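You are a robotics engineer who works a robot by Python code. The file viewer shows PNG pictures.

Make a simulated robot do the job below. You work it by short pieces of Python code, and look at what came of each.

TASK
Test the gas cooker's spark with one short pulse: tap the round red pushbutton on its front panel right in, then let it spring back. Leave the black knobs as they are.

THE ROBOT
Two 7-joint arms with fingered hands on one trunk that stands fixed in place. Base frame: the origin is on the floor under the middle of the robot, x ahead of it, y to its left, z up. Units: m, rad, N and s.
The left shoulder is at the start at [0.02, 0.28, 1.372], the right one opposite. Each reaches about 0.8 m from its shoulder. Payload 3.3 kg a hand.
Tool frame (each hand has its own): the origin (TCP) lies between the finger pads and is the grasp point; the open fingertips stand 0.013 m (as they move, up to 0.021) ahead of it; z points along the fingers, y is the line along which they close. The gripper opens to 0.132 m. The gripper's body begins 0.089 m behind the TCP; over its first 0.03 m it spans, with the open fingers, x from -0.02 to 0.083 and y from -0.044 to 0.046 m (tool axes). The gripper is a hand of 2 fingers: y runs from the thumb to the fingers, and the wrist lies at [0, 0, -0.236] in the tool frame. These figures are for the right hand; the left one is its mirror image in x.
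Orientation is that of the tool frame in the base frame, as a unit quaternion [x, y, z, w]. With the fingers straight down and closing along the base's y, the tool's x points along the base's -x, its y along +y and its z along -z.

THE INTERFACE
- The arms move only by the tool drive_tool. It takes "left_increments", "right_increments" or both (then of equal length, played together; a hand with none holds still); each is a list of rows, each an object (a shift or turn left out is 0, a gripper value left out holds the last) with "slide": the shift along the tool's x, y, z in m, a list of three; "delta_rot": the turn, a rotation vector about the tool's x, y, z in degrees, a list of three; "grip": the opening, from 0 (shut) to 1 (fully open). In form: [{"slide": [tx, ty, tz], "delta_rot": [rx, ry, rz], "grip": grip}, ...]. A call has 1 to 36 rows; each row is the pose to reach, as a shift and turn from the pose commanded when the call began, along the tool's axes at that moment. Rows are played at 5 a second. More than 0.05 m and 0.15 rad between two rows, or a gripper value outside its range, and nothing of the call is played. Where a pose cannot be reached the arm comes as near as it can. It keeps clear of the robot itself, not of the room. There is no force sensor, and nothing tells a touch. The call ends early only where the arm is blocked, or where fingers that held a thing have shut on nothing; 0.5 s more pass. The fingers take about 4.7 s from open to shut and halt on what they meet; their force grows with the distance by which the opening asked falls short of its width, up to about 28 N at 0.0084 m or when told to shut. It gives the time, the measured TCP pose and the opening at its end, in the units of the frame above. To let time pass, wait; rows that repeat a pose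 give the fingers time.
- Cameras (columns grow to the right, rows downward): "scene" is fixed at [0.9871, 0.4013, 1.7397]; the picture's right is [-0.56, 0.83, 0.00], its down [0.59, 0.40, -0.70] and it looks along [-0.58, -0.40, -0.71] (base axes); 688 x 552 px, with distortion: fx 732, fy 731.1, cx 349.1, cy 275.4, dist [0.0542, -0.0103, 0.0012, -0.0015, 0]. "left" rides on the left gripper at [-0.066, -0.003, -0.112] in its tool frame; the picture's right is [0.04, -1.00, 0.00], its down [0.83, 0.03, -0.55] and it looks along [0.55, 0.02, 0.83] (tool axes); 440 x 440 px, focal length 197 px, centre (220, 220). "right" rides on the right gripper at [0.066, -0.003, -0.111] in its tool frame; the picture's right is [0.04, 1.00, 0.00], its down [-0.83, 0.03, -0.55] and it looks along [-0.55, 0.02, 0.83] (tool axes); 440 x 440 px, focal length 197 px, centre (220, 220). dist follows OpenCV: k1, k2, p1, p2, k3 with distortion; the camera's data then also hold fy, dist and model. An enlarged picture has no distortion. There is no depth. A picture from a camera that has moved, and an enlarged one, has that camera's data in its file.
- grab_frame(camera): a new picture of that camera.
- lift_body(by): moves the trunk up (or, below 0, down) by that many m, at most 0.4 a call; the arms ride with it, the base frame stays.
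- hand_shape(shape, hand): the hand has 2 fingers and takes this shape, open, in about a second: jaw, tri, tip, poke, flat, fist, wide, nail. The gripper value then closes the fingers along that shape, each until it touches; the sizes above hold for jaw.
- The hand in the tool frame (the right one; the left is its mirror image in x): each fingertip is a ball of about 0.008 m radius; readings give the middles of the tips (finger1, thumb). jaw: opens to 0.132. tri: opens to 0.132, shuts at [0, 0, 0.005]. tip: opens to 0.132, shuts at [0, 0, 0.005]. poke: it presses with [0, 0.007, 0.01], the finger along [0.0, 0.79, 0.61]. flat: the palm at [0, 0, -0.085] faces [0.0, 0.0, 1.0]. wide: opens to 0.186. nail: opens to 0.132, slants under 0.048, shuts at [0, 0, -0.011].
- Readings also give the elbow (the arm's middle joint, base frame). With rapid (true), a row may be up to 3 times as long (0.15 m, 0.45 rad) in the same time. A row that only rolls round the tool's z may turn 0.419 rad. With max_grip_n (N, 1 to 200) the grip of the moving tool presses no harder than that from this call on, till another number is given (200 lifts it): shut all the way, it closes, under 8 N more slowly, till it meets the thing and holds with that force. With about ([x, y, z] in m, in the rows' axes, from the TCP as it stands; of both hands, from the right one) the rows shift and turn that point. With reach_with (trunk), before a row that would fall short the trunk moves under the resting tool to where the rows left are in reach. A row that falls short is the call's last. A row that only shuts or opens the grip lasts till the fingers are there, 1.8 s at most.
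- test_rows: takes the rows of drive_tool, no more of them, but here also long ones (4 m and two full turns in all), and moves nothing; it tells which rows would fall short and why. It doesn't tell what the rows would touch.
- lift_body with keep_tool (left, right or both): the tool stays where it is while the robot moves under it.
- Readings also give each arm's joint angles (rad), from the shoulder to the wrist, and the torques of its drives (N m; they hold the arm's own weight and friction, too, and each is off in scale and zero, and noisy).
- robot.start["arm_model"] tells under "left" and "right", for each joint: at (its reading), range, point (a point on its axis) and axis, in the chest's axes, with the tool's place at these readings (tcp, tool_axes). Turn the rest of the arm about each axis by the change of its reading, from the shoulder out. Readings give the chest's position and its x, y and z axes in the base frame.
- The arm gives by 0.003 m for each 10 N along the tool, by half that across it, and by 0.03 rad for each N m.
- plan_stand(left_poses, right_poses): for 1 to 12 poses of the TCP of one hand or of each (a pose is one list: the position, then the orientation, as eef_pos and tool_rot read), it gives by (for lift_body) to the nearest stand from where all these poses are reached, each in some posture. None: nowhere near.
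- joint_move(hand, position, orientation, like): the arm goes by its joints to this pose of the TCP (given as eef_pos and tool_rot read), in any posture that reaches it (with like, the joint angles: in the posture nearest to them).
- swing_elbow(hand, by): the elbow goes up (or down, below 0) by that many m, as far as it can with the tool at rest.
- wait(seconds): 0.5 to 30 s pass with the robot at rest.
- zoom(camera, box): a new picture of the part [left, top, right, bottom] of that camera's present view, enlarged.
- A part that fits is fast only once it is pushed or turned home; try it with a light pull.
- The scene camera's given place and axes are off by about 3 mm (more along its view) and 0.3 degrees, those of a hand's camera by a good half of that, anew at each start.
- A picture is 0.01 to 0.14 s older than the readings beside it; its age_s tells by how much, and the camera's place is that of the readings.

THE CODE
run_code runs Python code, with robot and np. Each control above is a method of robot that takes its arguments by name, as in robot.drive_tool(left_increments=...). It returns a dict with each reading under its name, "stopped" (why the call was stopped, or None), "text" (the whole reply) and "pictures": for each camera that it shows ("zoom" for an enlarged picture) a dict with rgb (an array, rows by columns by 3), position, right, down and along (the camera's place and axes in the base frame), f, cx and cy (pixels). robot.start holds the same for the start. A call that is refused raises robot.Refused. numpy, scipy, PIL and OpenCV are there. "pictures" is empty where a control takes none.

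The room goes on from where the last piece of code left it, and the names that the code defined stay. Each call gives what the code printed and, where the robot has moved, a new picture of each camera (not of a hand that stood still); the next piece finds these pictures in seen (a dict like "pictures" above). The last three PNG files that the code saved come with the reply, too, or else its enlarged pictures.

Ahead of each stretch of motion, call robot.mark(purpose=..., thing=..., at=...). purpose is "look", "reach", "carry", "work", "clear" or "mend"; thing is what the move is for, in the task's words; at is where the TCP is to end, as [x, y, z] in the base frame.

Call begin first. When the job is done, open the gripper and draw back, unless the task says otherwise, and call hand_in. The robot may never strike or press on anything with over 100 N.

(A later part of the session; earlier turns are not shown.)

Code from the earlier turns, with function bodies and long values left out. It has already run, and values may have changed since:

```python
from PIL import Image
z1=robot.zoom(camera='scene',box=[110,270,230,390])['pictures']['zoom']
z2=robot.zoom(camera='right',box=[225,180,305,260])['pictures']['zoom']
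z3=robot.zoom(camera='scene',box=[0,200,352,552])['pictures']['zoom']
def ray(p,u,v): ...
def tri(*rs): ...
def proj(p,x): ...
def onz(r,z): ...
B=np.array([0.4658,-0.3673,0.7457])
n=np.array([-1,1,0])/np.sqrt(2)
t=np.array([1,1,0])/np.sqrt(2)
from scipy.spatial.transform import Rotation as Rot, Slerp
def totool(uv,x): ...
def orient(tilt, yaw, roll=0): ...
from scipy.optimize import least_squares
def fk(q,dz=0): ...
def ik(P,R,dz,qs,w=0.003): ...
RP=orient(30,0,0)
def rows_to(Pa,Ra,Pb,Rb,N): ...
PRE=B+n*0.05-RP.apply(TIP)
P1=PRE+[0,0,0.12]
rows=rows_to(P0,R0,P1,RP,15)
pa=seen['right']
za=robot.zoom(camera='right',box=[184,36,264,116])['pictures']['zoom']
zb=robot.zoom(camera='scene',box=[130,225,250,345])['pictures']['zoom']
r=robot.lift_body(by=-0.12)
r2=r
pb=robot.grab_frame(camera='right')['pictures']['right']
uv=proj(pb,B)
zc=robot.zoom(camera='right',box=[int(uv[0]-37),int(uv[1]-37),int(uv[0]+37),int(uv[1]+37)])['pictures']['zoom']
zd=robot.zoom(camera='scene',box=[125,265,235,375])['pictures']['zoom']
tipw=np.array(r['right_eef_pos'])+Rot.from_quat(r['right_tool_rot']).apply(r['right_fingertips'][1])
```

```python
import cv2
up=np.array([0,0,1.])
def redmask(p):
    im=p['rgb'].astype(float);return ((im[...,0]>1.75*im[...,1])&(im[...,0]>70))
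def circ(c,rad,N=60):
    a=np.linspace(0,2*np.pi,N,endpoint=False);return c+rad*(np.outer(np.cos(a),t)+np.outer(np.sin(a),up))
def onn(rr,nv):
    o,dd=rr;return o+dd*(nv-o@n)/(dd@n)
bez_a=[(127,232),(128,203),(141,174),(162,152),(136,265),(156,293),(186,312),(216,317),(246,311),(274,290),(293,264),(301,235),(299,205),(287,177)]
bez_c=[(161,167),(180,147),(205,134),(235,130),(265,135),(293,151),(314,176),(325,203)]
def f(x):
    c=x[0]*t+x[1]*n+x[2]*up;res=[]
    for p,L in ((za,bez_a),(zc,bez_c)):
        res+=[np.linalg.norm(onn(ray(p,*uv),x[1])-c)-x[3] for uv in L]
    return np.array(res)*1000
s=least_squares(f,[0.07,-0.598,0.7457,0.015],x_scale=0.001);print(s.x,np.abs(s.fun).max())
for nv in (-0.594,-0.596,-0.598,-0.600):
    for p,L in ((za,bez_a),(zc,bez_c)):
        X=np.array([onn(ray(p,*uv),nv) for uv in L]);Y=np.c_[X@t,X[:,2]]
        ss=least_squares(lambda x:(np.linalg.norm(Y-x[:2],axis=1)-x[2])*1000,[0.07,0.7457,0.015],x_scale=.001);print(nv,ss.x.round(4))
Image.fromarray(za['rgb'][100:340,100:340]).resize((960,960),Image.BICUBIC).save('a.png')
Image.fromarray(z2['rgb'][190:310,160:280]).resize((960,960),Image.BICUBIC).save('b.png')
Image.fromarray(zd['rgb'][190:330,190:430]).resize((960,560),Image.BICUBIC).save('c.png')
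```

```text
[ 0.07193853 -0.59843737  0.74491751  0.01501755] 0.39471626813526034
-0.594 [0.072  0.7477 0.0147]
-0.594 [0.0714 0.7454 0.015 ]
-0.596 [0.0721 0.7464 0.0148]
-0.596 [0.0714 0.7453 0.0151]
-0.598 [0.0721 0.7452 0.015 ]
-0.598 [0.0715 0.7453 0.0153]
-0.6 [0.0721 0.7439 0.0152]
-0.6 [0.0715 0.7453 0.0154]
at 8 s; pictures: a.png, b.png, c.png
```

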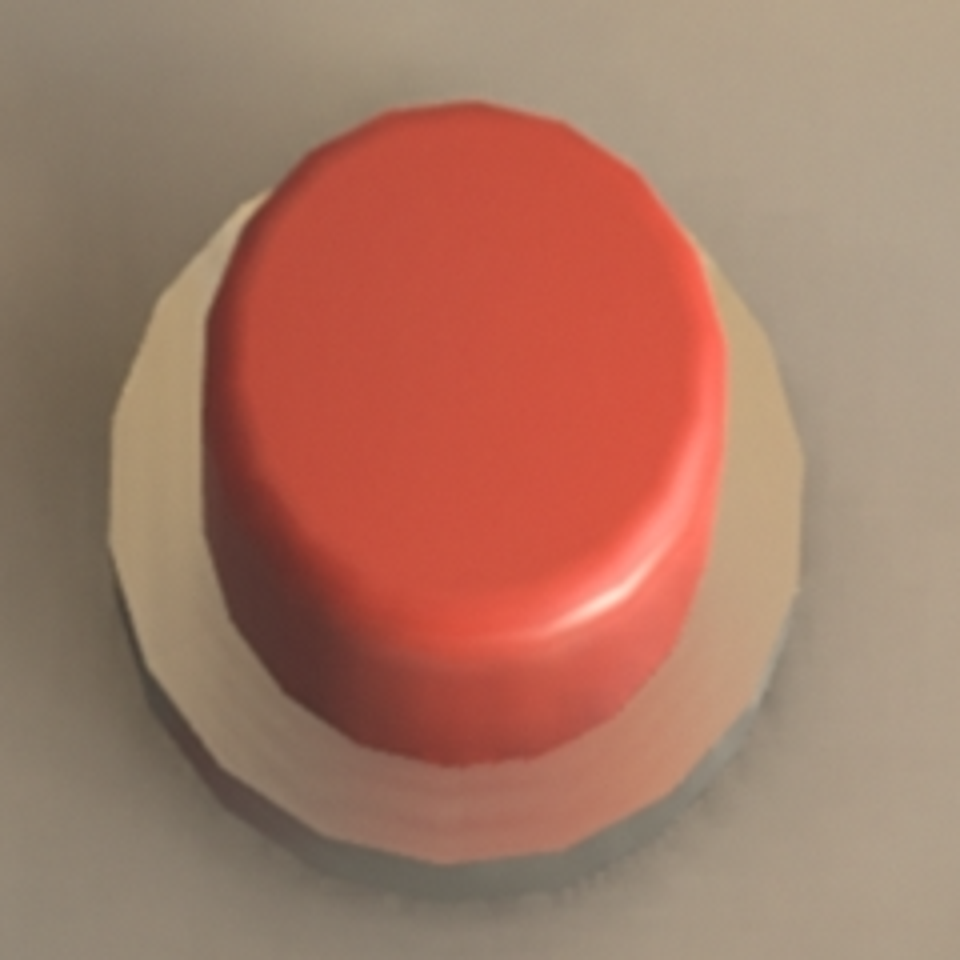

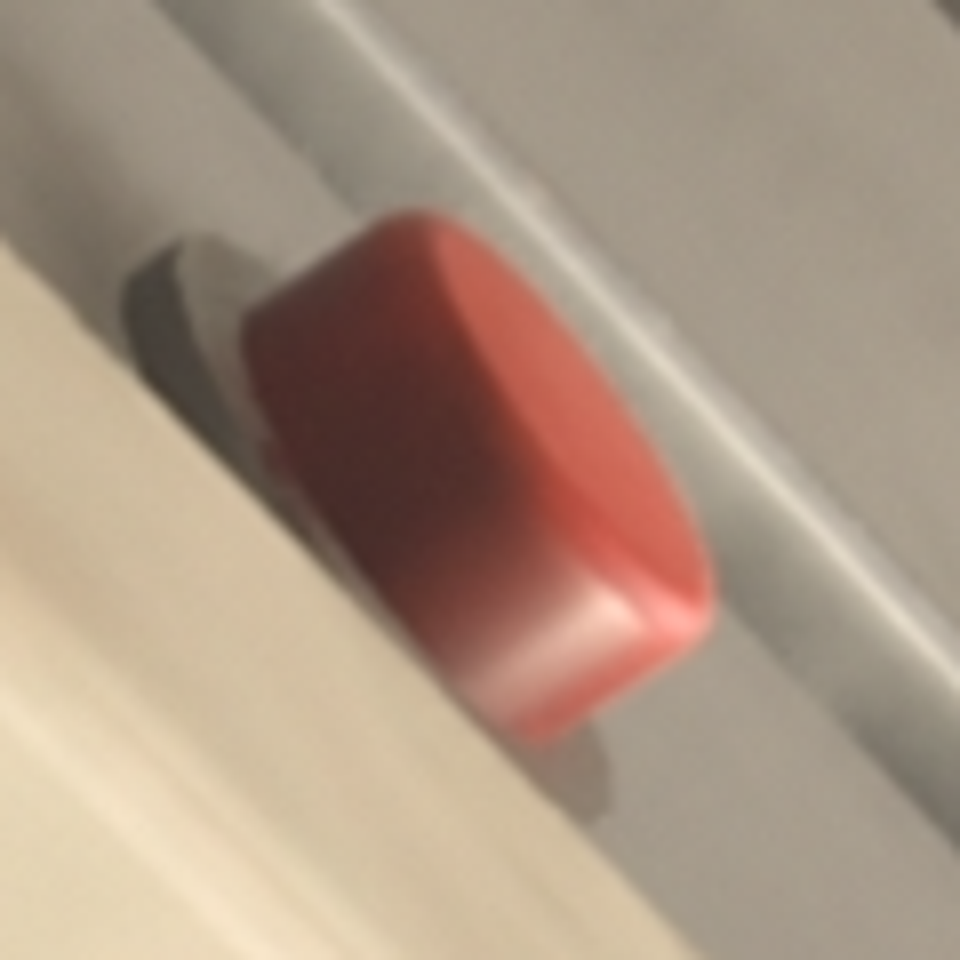

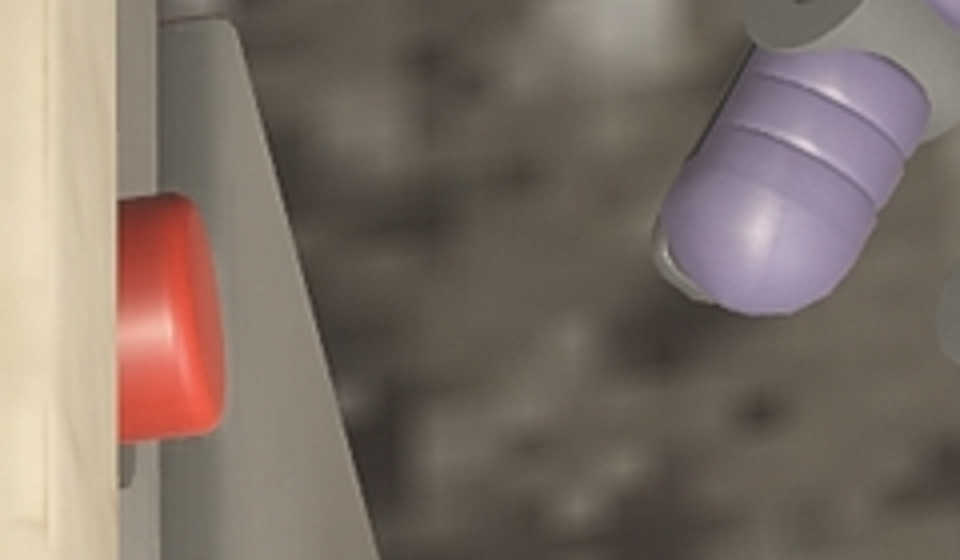

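```python
NF=-0.5886
BC=0.0713*t+NF*n+0.7452*up
def state(r):
    P=np.array(r['right_eef_pos']);R=Rot.from_quat(r['right_tool_rot']);T=P+R.apply(r['right_fingertips'][1]);return P,R,T
P,R,T=state(r2)
goal=BC+n*(0.0083+0.009)
dP=goal-T
robot.mark(purpose='reach',thing='round red pushbutton',at=(P+dP).tolist())
r3=robot.drive_tool(right_increments=rows_to(P,R,P+dP,R,5))
print(r3['text'])
P,R,T=state(r3);print('tip rel (t,n,z)',(T-BC)@t,(T-BC)@n,(T-BC)[2])
ze=robot.zoom(camera='scene',box=[125,265,235,375])['pictures']['zoom']
zf=robot.zoom(camera='right',box=[180,166,254,240])['pictures']['zoom']
print(proj(ze,T),proj(ze,BC),proj(zf,T),proj(zf,BC))
```

```text
clock: 8.9
left_eef_pos: [0.3504, 0.2798, 0.8085]
left_tool_rot: [0.0, 1.0, 0.001, 0.0]
left_width: 0.1323
left_shape: jaw
left_fingertips: [[-0.0002, 0.0737, 0.0049], [-0.0009, -0.0754, 0.0052]]
left_joint angles: [0.161, 0.098, -0.155, 1.834, 0.298, -1.981, 1.436]
left_joint torques: [6.38, 0.58, 1.63, 3.37, -0.06, 0.2, 0.05]
left_elbow: [0.0933, 0.3038, 0.97]
right_eef_pos: [0.4505, -0.3505, 0.7468]
right_tool_rot: [0.331, 0.8, -0.192, 0.463]
right_width: 0.0002
right_shape: poke
right_fingertips: [[-0.0001, 0.011, -0.0334], [0.0002, -0.0001, 0.0052]]
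right_joint angles: [0.826, 0.428, -1.864, 1.276, -0.098, -1.517, 0.892]
right_joint torques: [10.73, 0.96, 3.28, 1.4, 0.5, -0.51, 0.08]
right_elbow: [0.2164, -0.3759, 1.0526]
right joints allow a turn about the tool's z of: [4.189, -5.411]
trunk travel left (down, up): [-0.533, 0.228]
chest position: [0.0064, 0.0006, 1.2509]
chest axes: [[0.9999, 0.0, -0.0162], [0.0, 1.0, 0.0002], [0.0162, -0.0002, 0.9999]]
tip rel (t,n,z) -0.0006895177041873775 0.01779749408352418 -0.0011626234769592791
[292.23698544 267.39515383] [241.56484725 273.55943047] [221.7194874  233.89019885] [225.34613256 244.43920277]
at 9 s; pictures: scene, right, 060_zoom.png, 061_zoom.png
```

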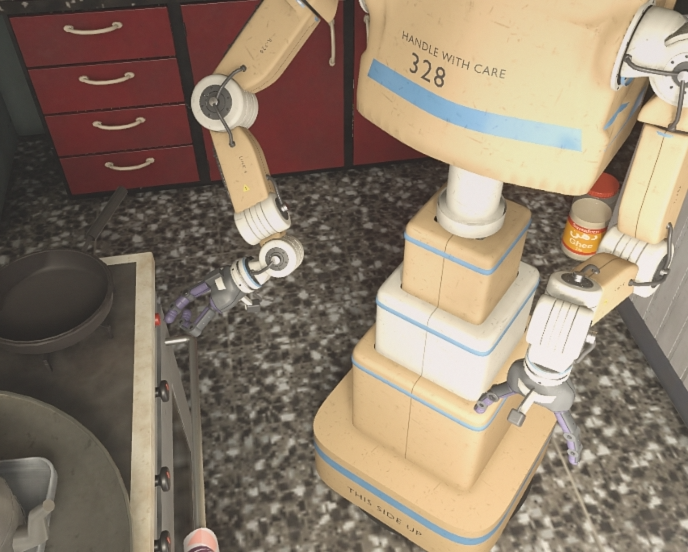

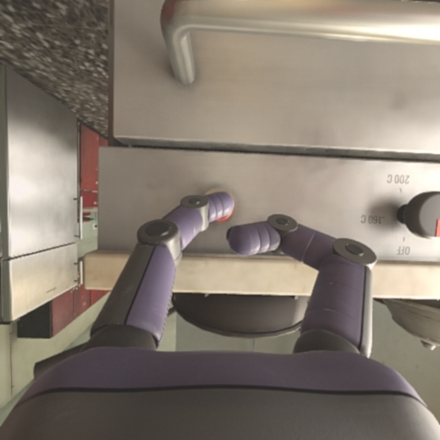

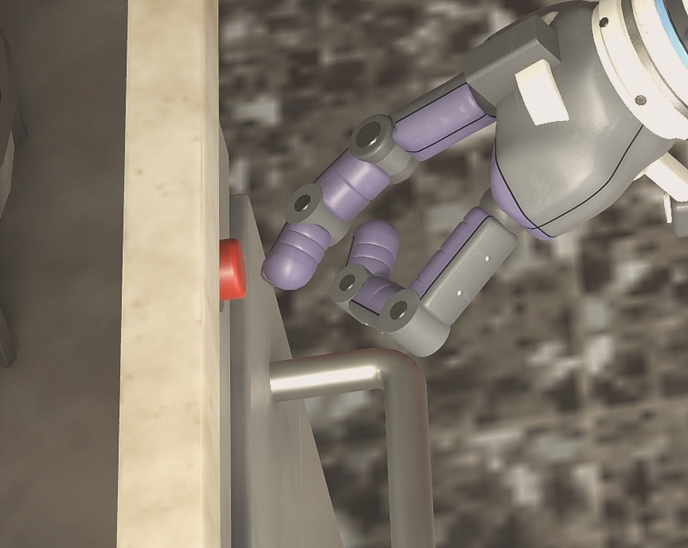

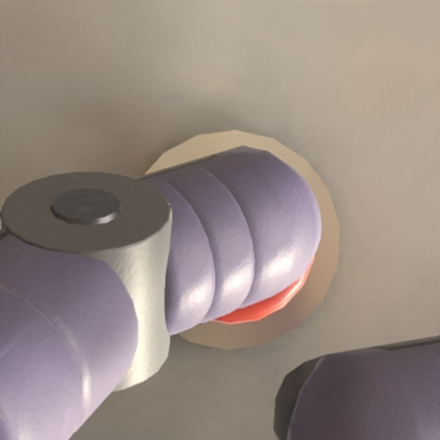

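```python
P,R,T=state(r3)
corr=np.array([0,0,0.001])+0.0004*t
rows=[{'slide':R.inv().apply(-n*s+corr).tolist()} for s in (0.011,0.022,0.0228,0.020,0.0,-0.012)]
robot.mark(purpose='work',thing='round red pushbutton',at=(P-n*0.0228+corr).tolist())
r4=robot.drive_tool(right_increments=rows)
P4,R4,T4=state(r4)
if (T4-BC)@n<0.012:
    robot.mark(purpose='clear',thing='round red pushbutton',at=(P4+n*0.03).tolist())
    print('short:',r4['text'])
    r4=robot.drive_tool(right_increments=[{'slide':R4.inv().apply(n*s).tolist()} for s in (0.02,0.03)])
    P4,R4,T4=state(r4)
print(r4['stopped'],r4['text'])
print('tip rel (t,n,z)',(T4-BC)@t,(T4-BC)@n,(T4-BC)[2])
zg=robot.zoom(camera='scene',box=[125,265,235,375])['pictures']['zoom']
```

```text
None clock: 10.6
left_eef_pos: [0.3502, 0.2799, 0.8083]
left_tool_rot: [0.0, 1.0, 0.001, 0.0]
left_width: 0.1323
left_shape: jaw
left_fingertips: [[-0.0002, 0.0737, 0.0049], [-0.0009, -0.0754, 0.0052]]
left_joint angles: [0.159, 0.098, -0.155, 1.834, 0.298, -1.981, 1.435]
left_joint torques: [6.63, 0.78, 1.63, 3.08, -0.06, 0.23, 0.05]
left_elbow: [0.0933, 0.3038, 0.97]
right_eef_pos: [0.444, -0.3437, 0.7464]
right_tool_rot: [0.33, 0.8, -0.192, 0.463]
right_width: 0.0002
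right_shape: poke
right_fingertips: [[-0.0001, 0.011, -0.0334], [0.0002, -0.0001, 0.0052]]
right_joint angles: [0.817, 0.424, -1.869, 1.304, -0.089, -1.55, 0.892]
right_joint torques: [9.87, 0.69, 3.18, 1.06, 0.48, -0.64, 0.13]
right_elbow: [0.2174, -0.3743, 1.0523]
right joints allow a turn about the tool's z of: [4.189, -5.411]
trunk travel left (down, up): [-0.533, 0.228]
chest position: [0.0064, 0.0007, 1.251]
chest axes: [[0.9999, 0.0, -0.0161], [0.0, 1.0, 0.0001], [0.0161, -0.0001, 0.9999]]
tip rel (t,n,z) -0.00047288904228803976 0.027200799680164506 -0.001560843207853324
at 11 s; pictures: scene, right, 064_zoom.png
```

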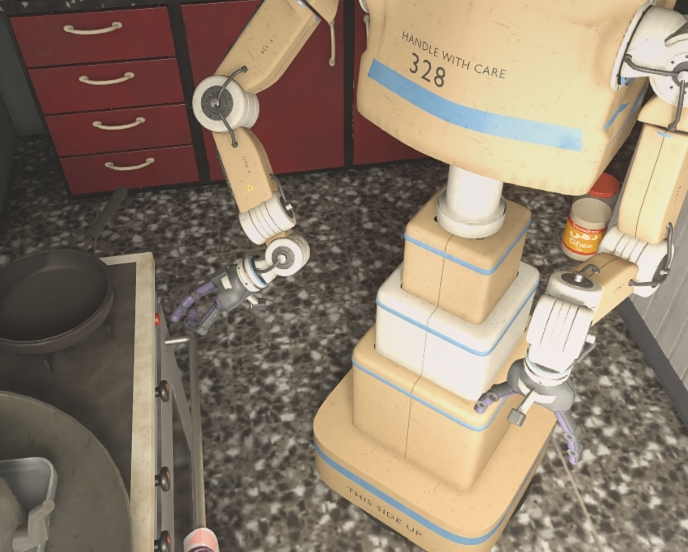

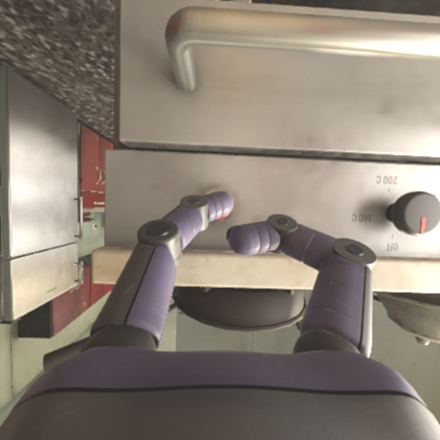

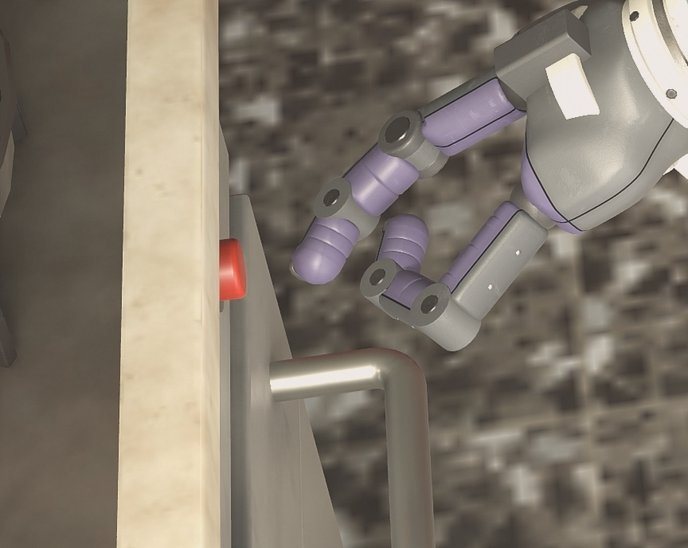

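```python
P,R,T=state(r4)
PE=P+n*0.10+[0,0,0.04]-t*0.02;RE=orient(45,5,0)
rows=rows_to(P,R,PE,RE,8)
tr=robot.test_rows(right_increments=rows)['text'];print(tr)
if 'every row is in reach' in tr:
    robot.mark(purpose='clear',thing='round red pushbutton',at=PE.tolist())
    r5=robot.drive_tool(right_increments=rows);print(r5['stopped'])
    r6=robot.hand_shape(shape='jaw',hand='right');print(r6['text'])
    zh=robot.zoom(camera='scene',box=[0,200,352,552])['pictures']['zoom']
    Image.fromarray(np.hstack([z3['rgb'][:,:400],zh['rgb'][:,:400]])).save('cmp.png')
```

```text
every row is in reach
right fingertips at the last pose, as now bent (base frame): [[0.348, -0.261, 0.811], [0.361, -0.287, 0.784]]
None
clock: 13.6
left_eef_pos: [0.3504, 0.2799, 0.8084]
left_tool_rot: [0.0, 1.0, 0.001, 0.0]
left_width: 0.1323
left_shape: jaw
left_fingertips: [[-0.0002, 0.0737, 0.0049], [-0.0009, -0.0754, 0.0052]]
left_joint angles: [0.161, 0.098, -0.155, 1.833, 0.298, -1.979, 1.435]
left_joint torques: [6.21, 0.33, 1.56, 3.2, -0.06, 0.19, 0.06]
left_elbow: [0.0933, 0.3038, 0.97]
right_eef_pos: [0.3596, -0.286, 0.7871]
right_tool_rot: [0.318, 0.867, -0.132, 0.36]
right_width: 0.1306
right_shape: jaw
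right_fingertips: [[0.0006, 0.0716, 0.0055], [-0.0005, -0.074, 0.0055]]
right_joint angles: [0.644, 0.614, -1.569, 1.885, -0.127, -1.747, 0.674]
right_joint torques: [8.01, 1.71, 3.36, 3.27, 0.38, -0.39, 0.08]
right_elbow: [0.1725, -0.4249, 1.0485]
trunk travel left (down, up): [-0.533, 0.228]
chest position: [0.006, 0.0006, 1.2509]
chest axes: [[0.9999, 0.0, -0.0159], [0.0, 1.0, 0.0003], [0.0159, -0.0003, 0.9999]]
at 14 s; pictures: scene, right, cmp.png
```

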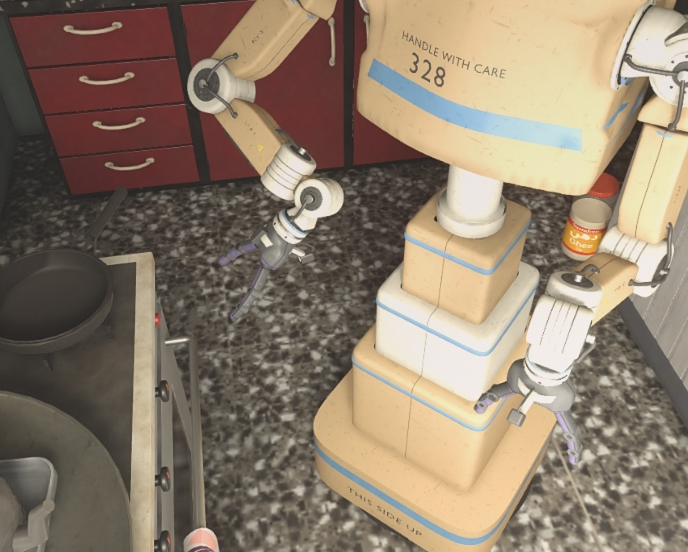

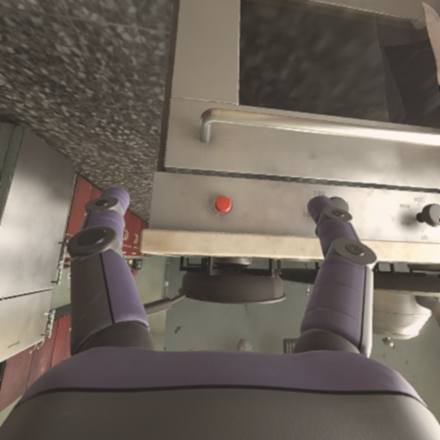

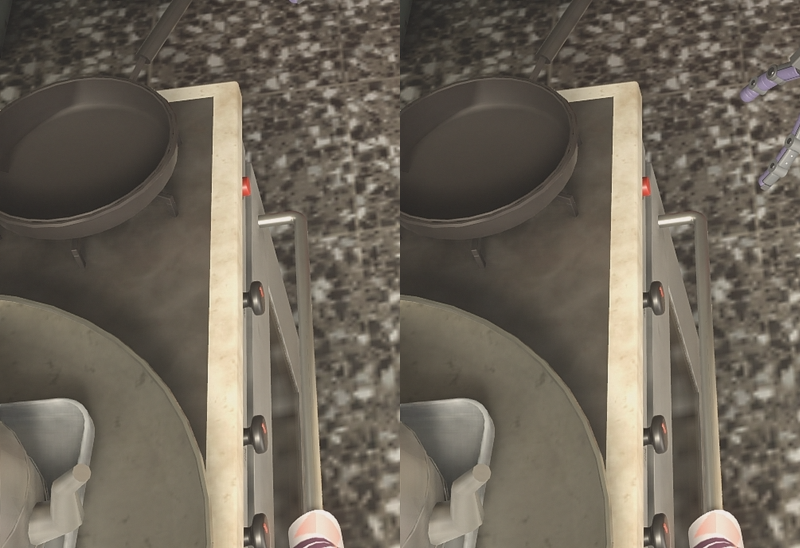

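Request:
hand_in()

```text
Handed in.
```

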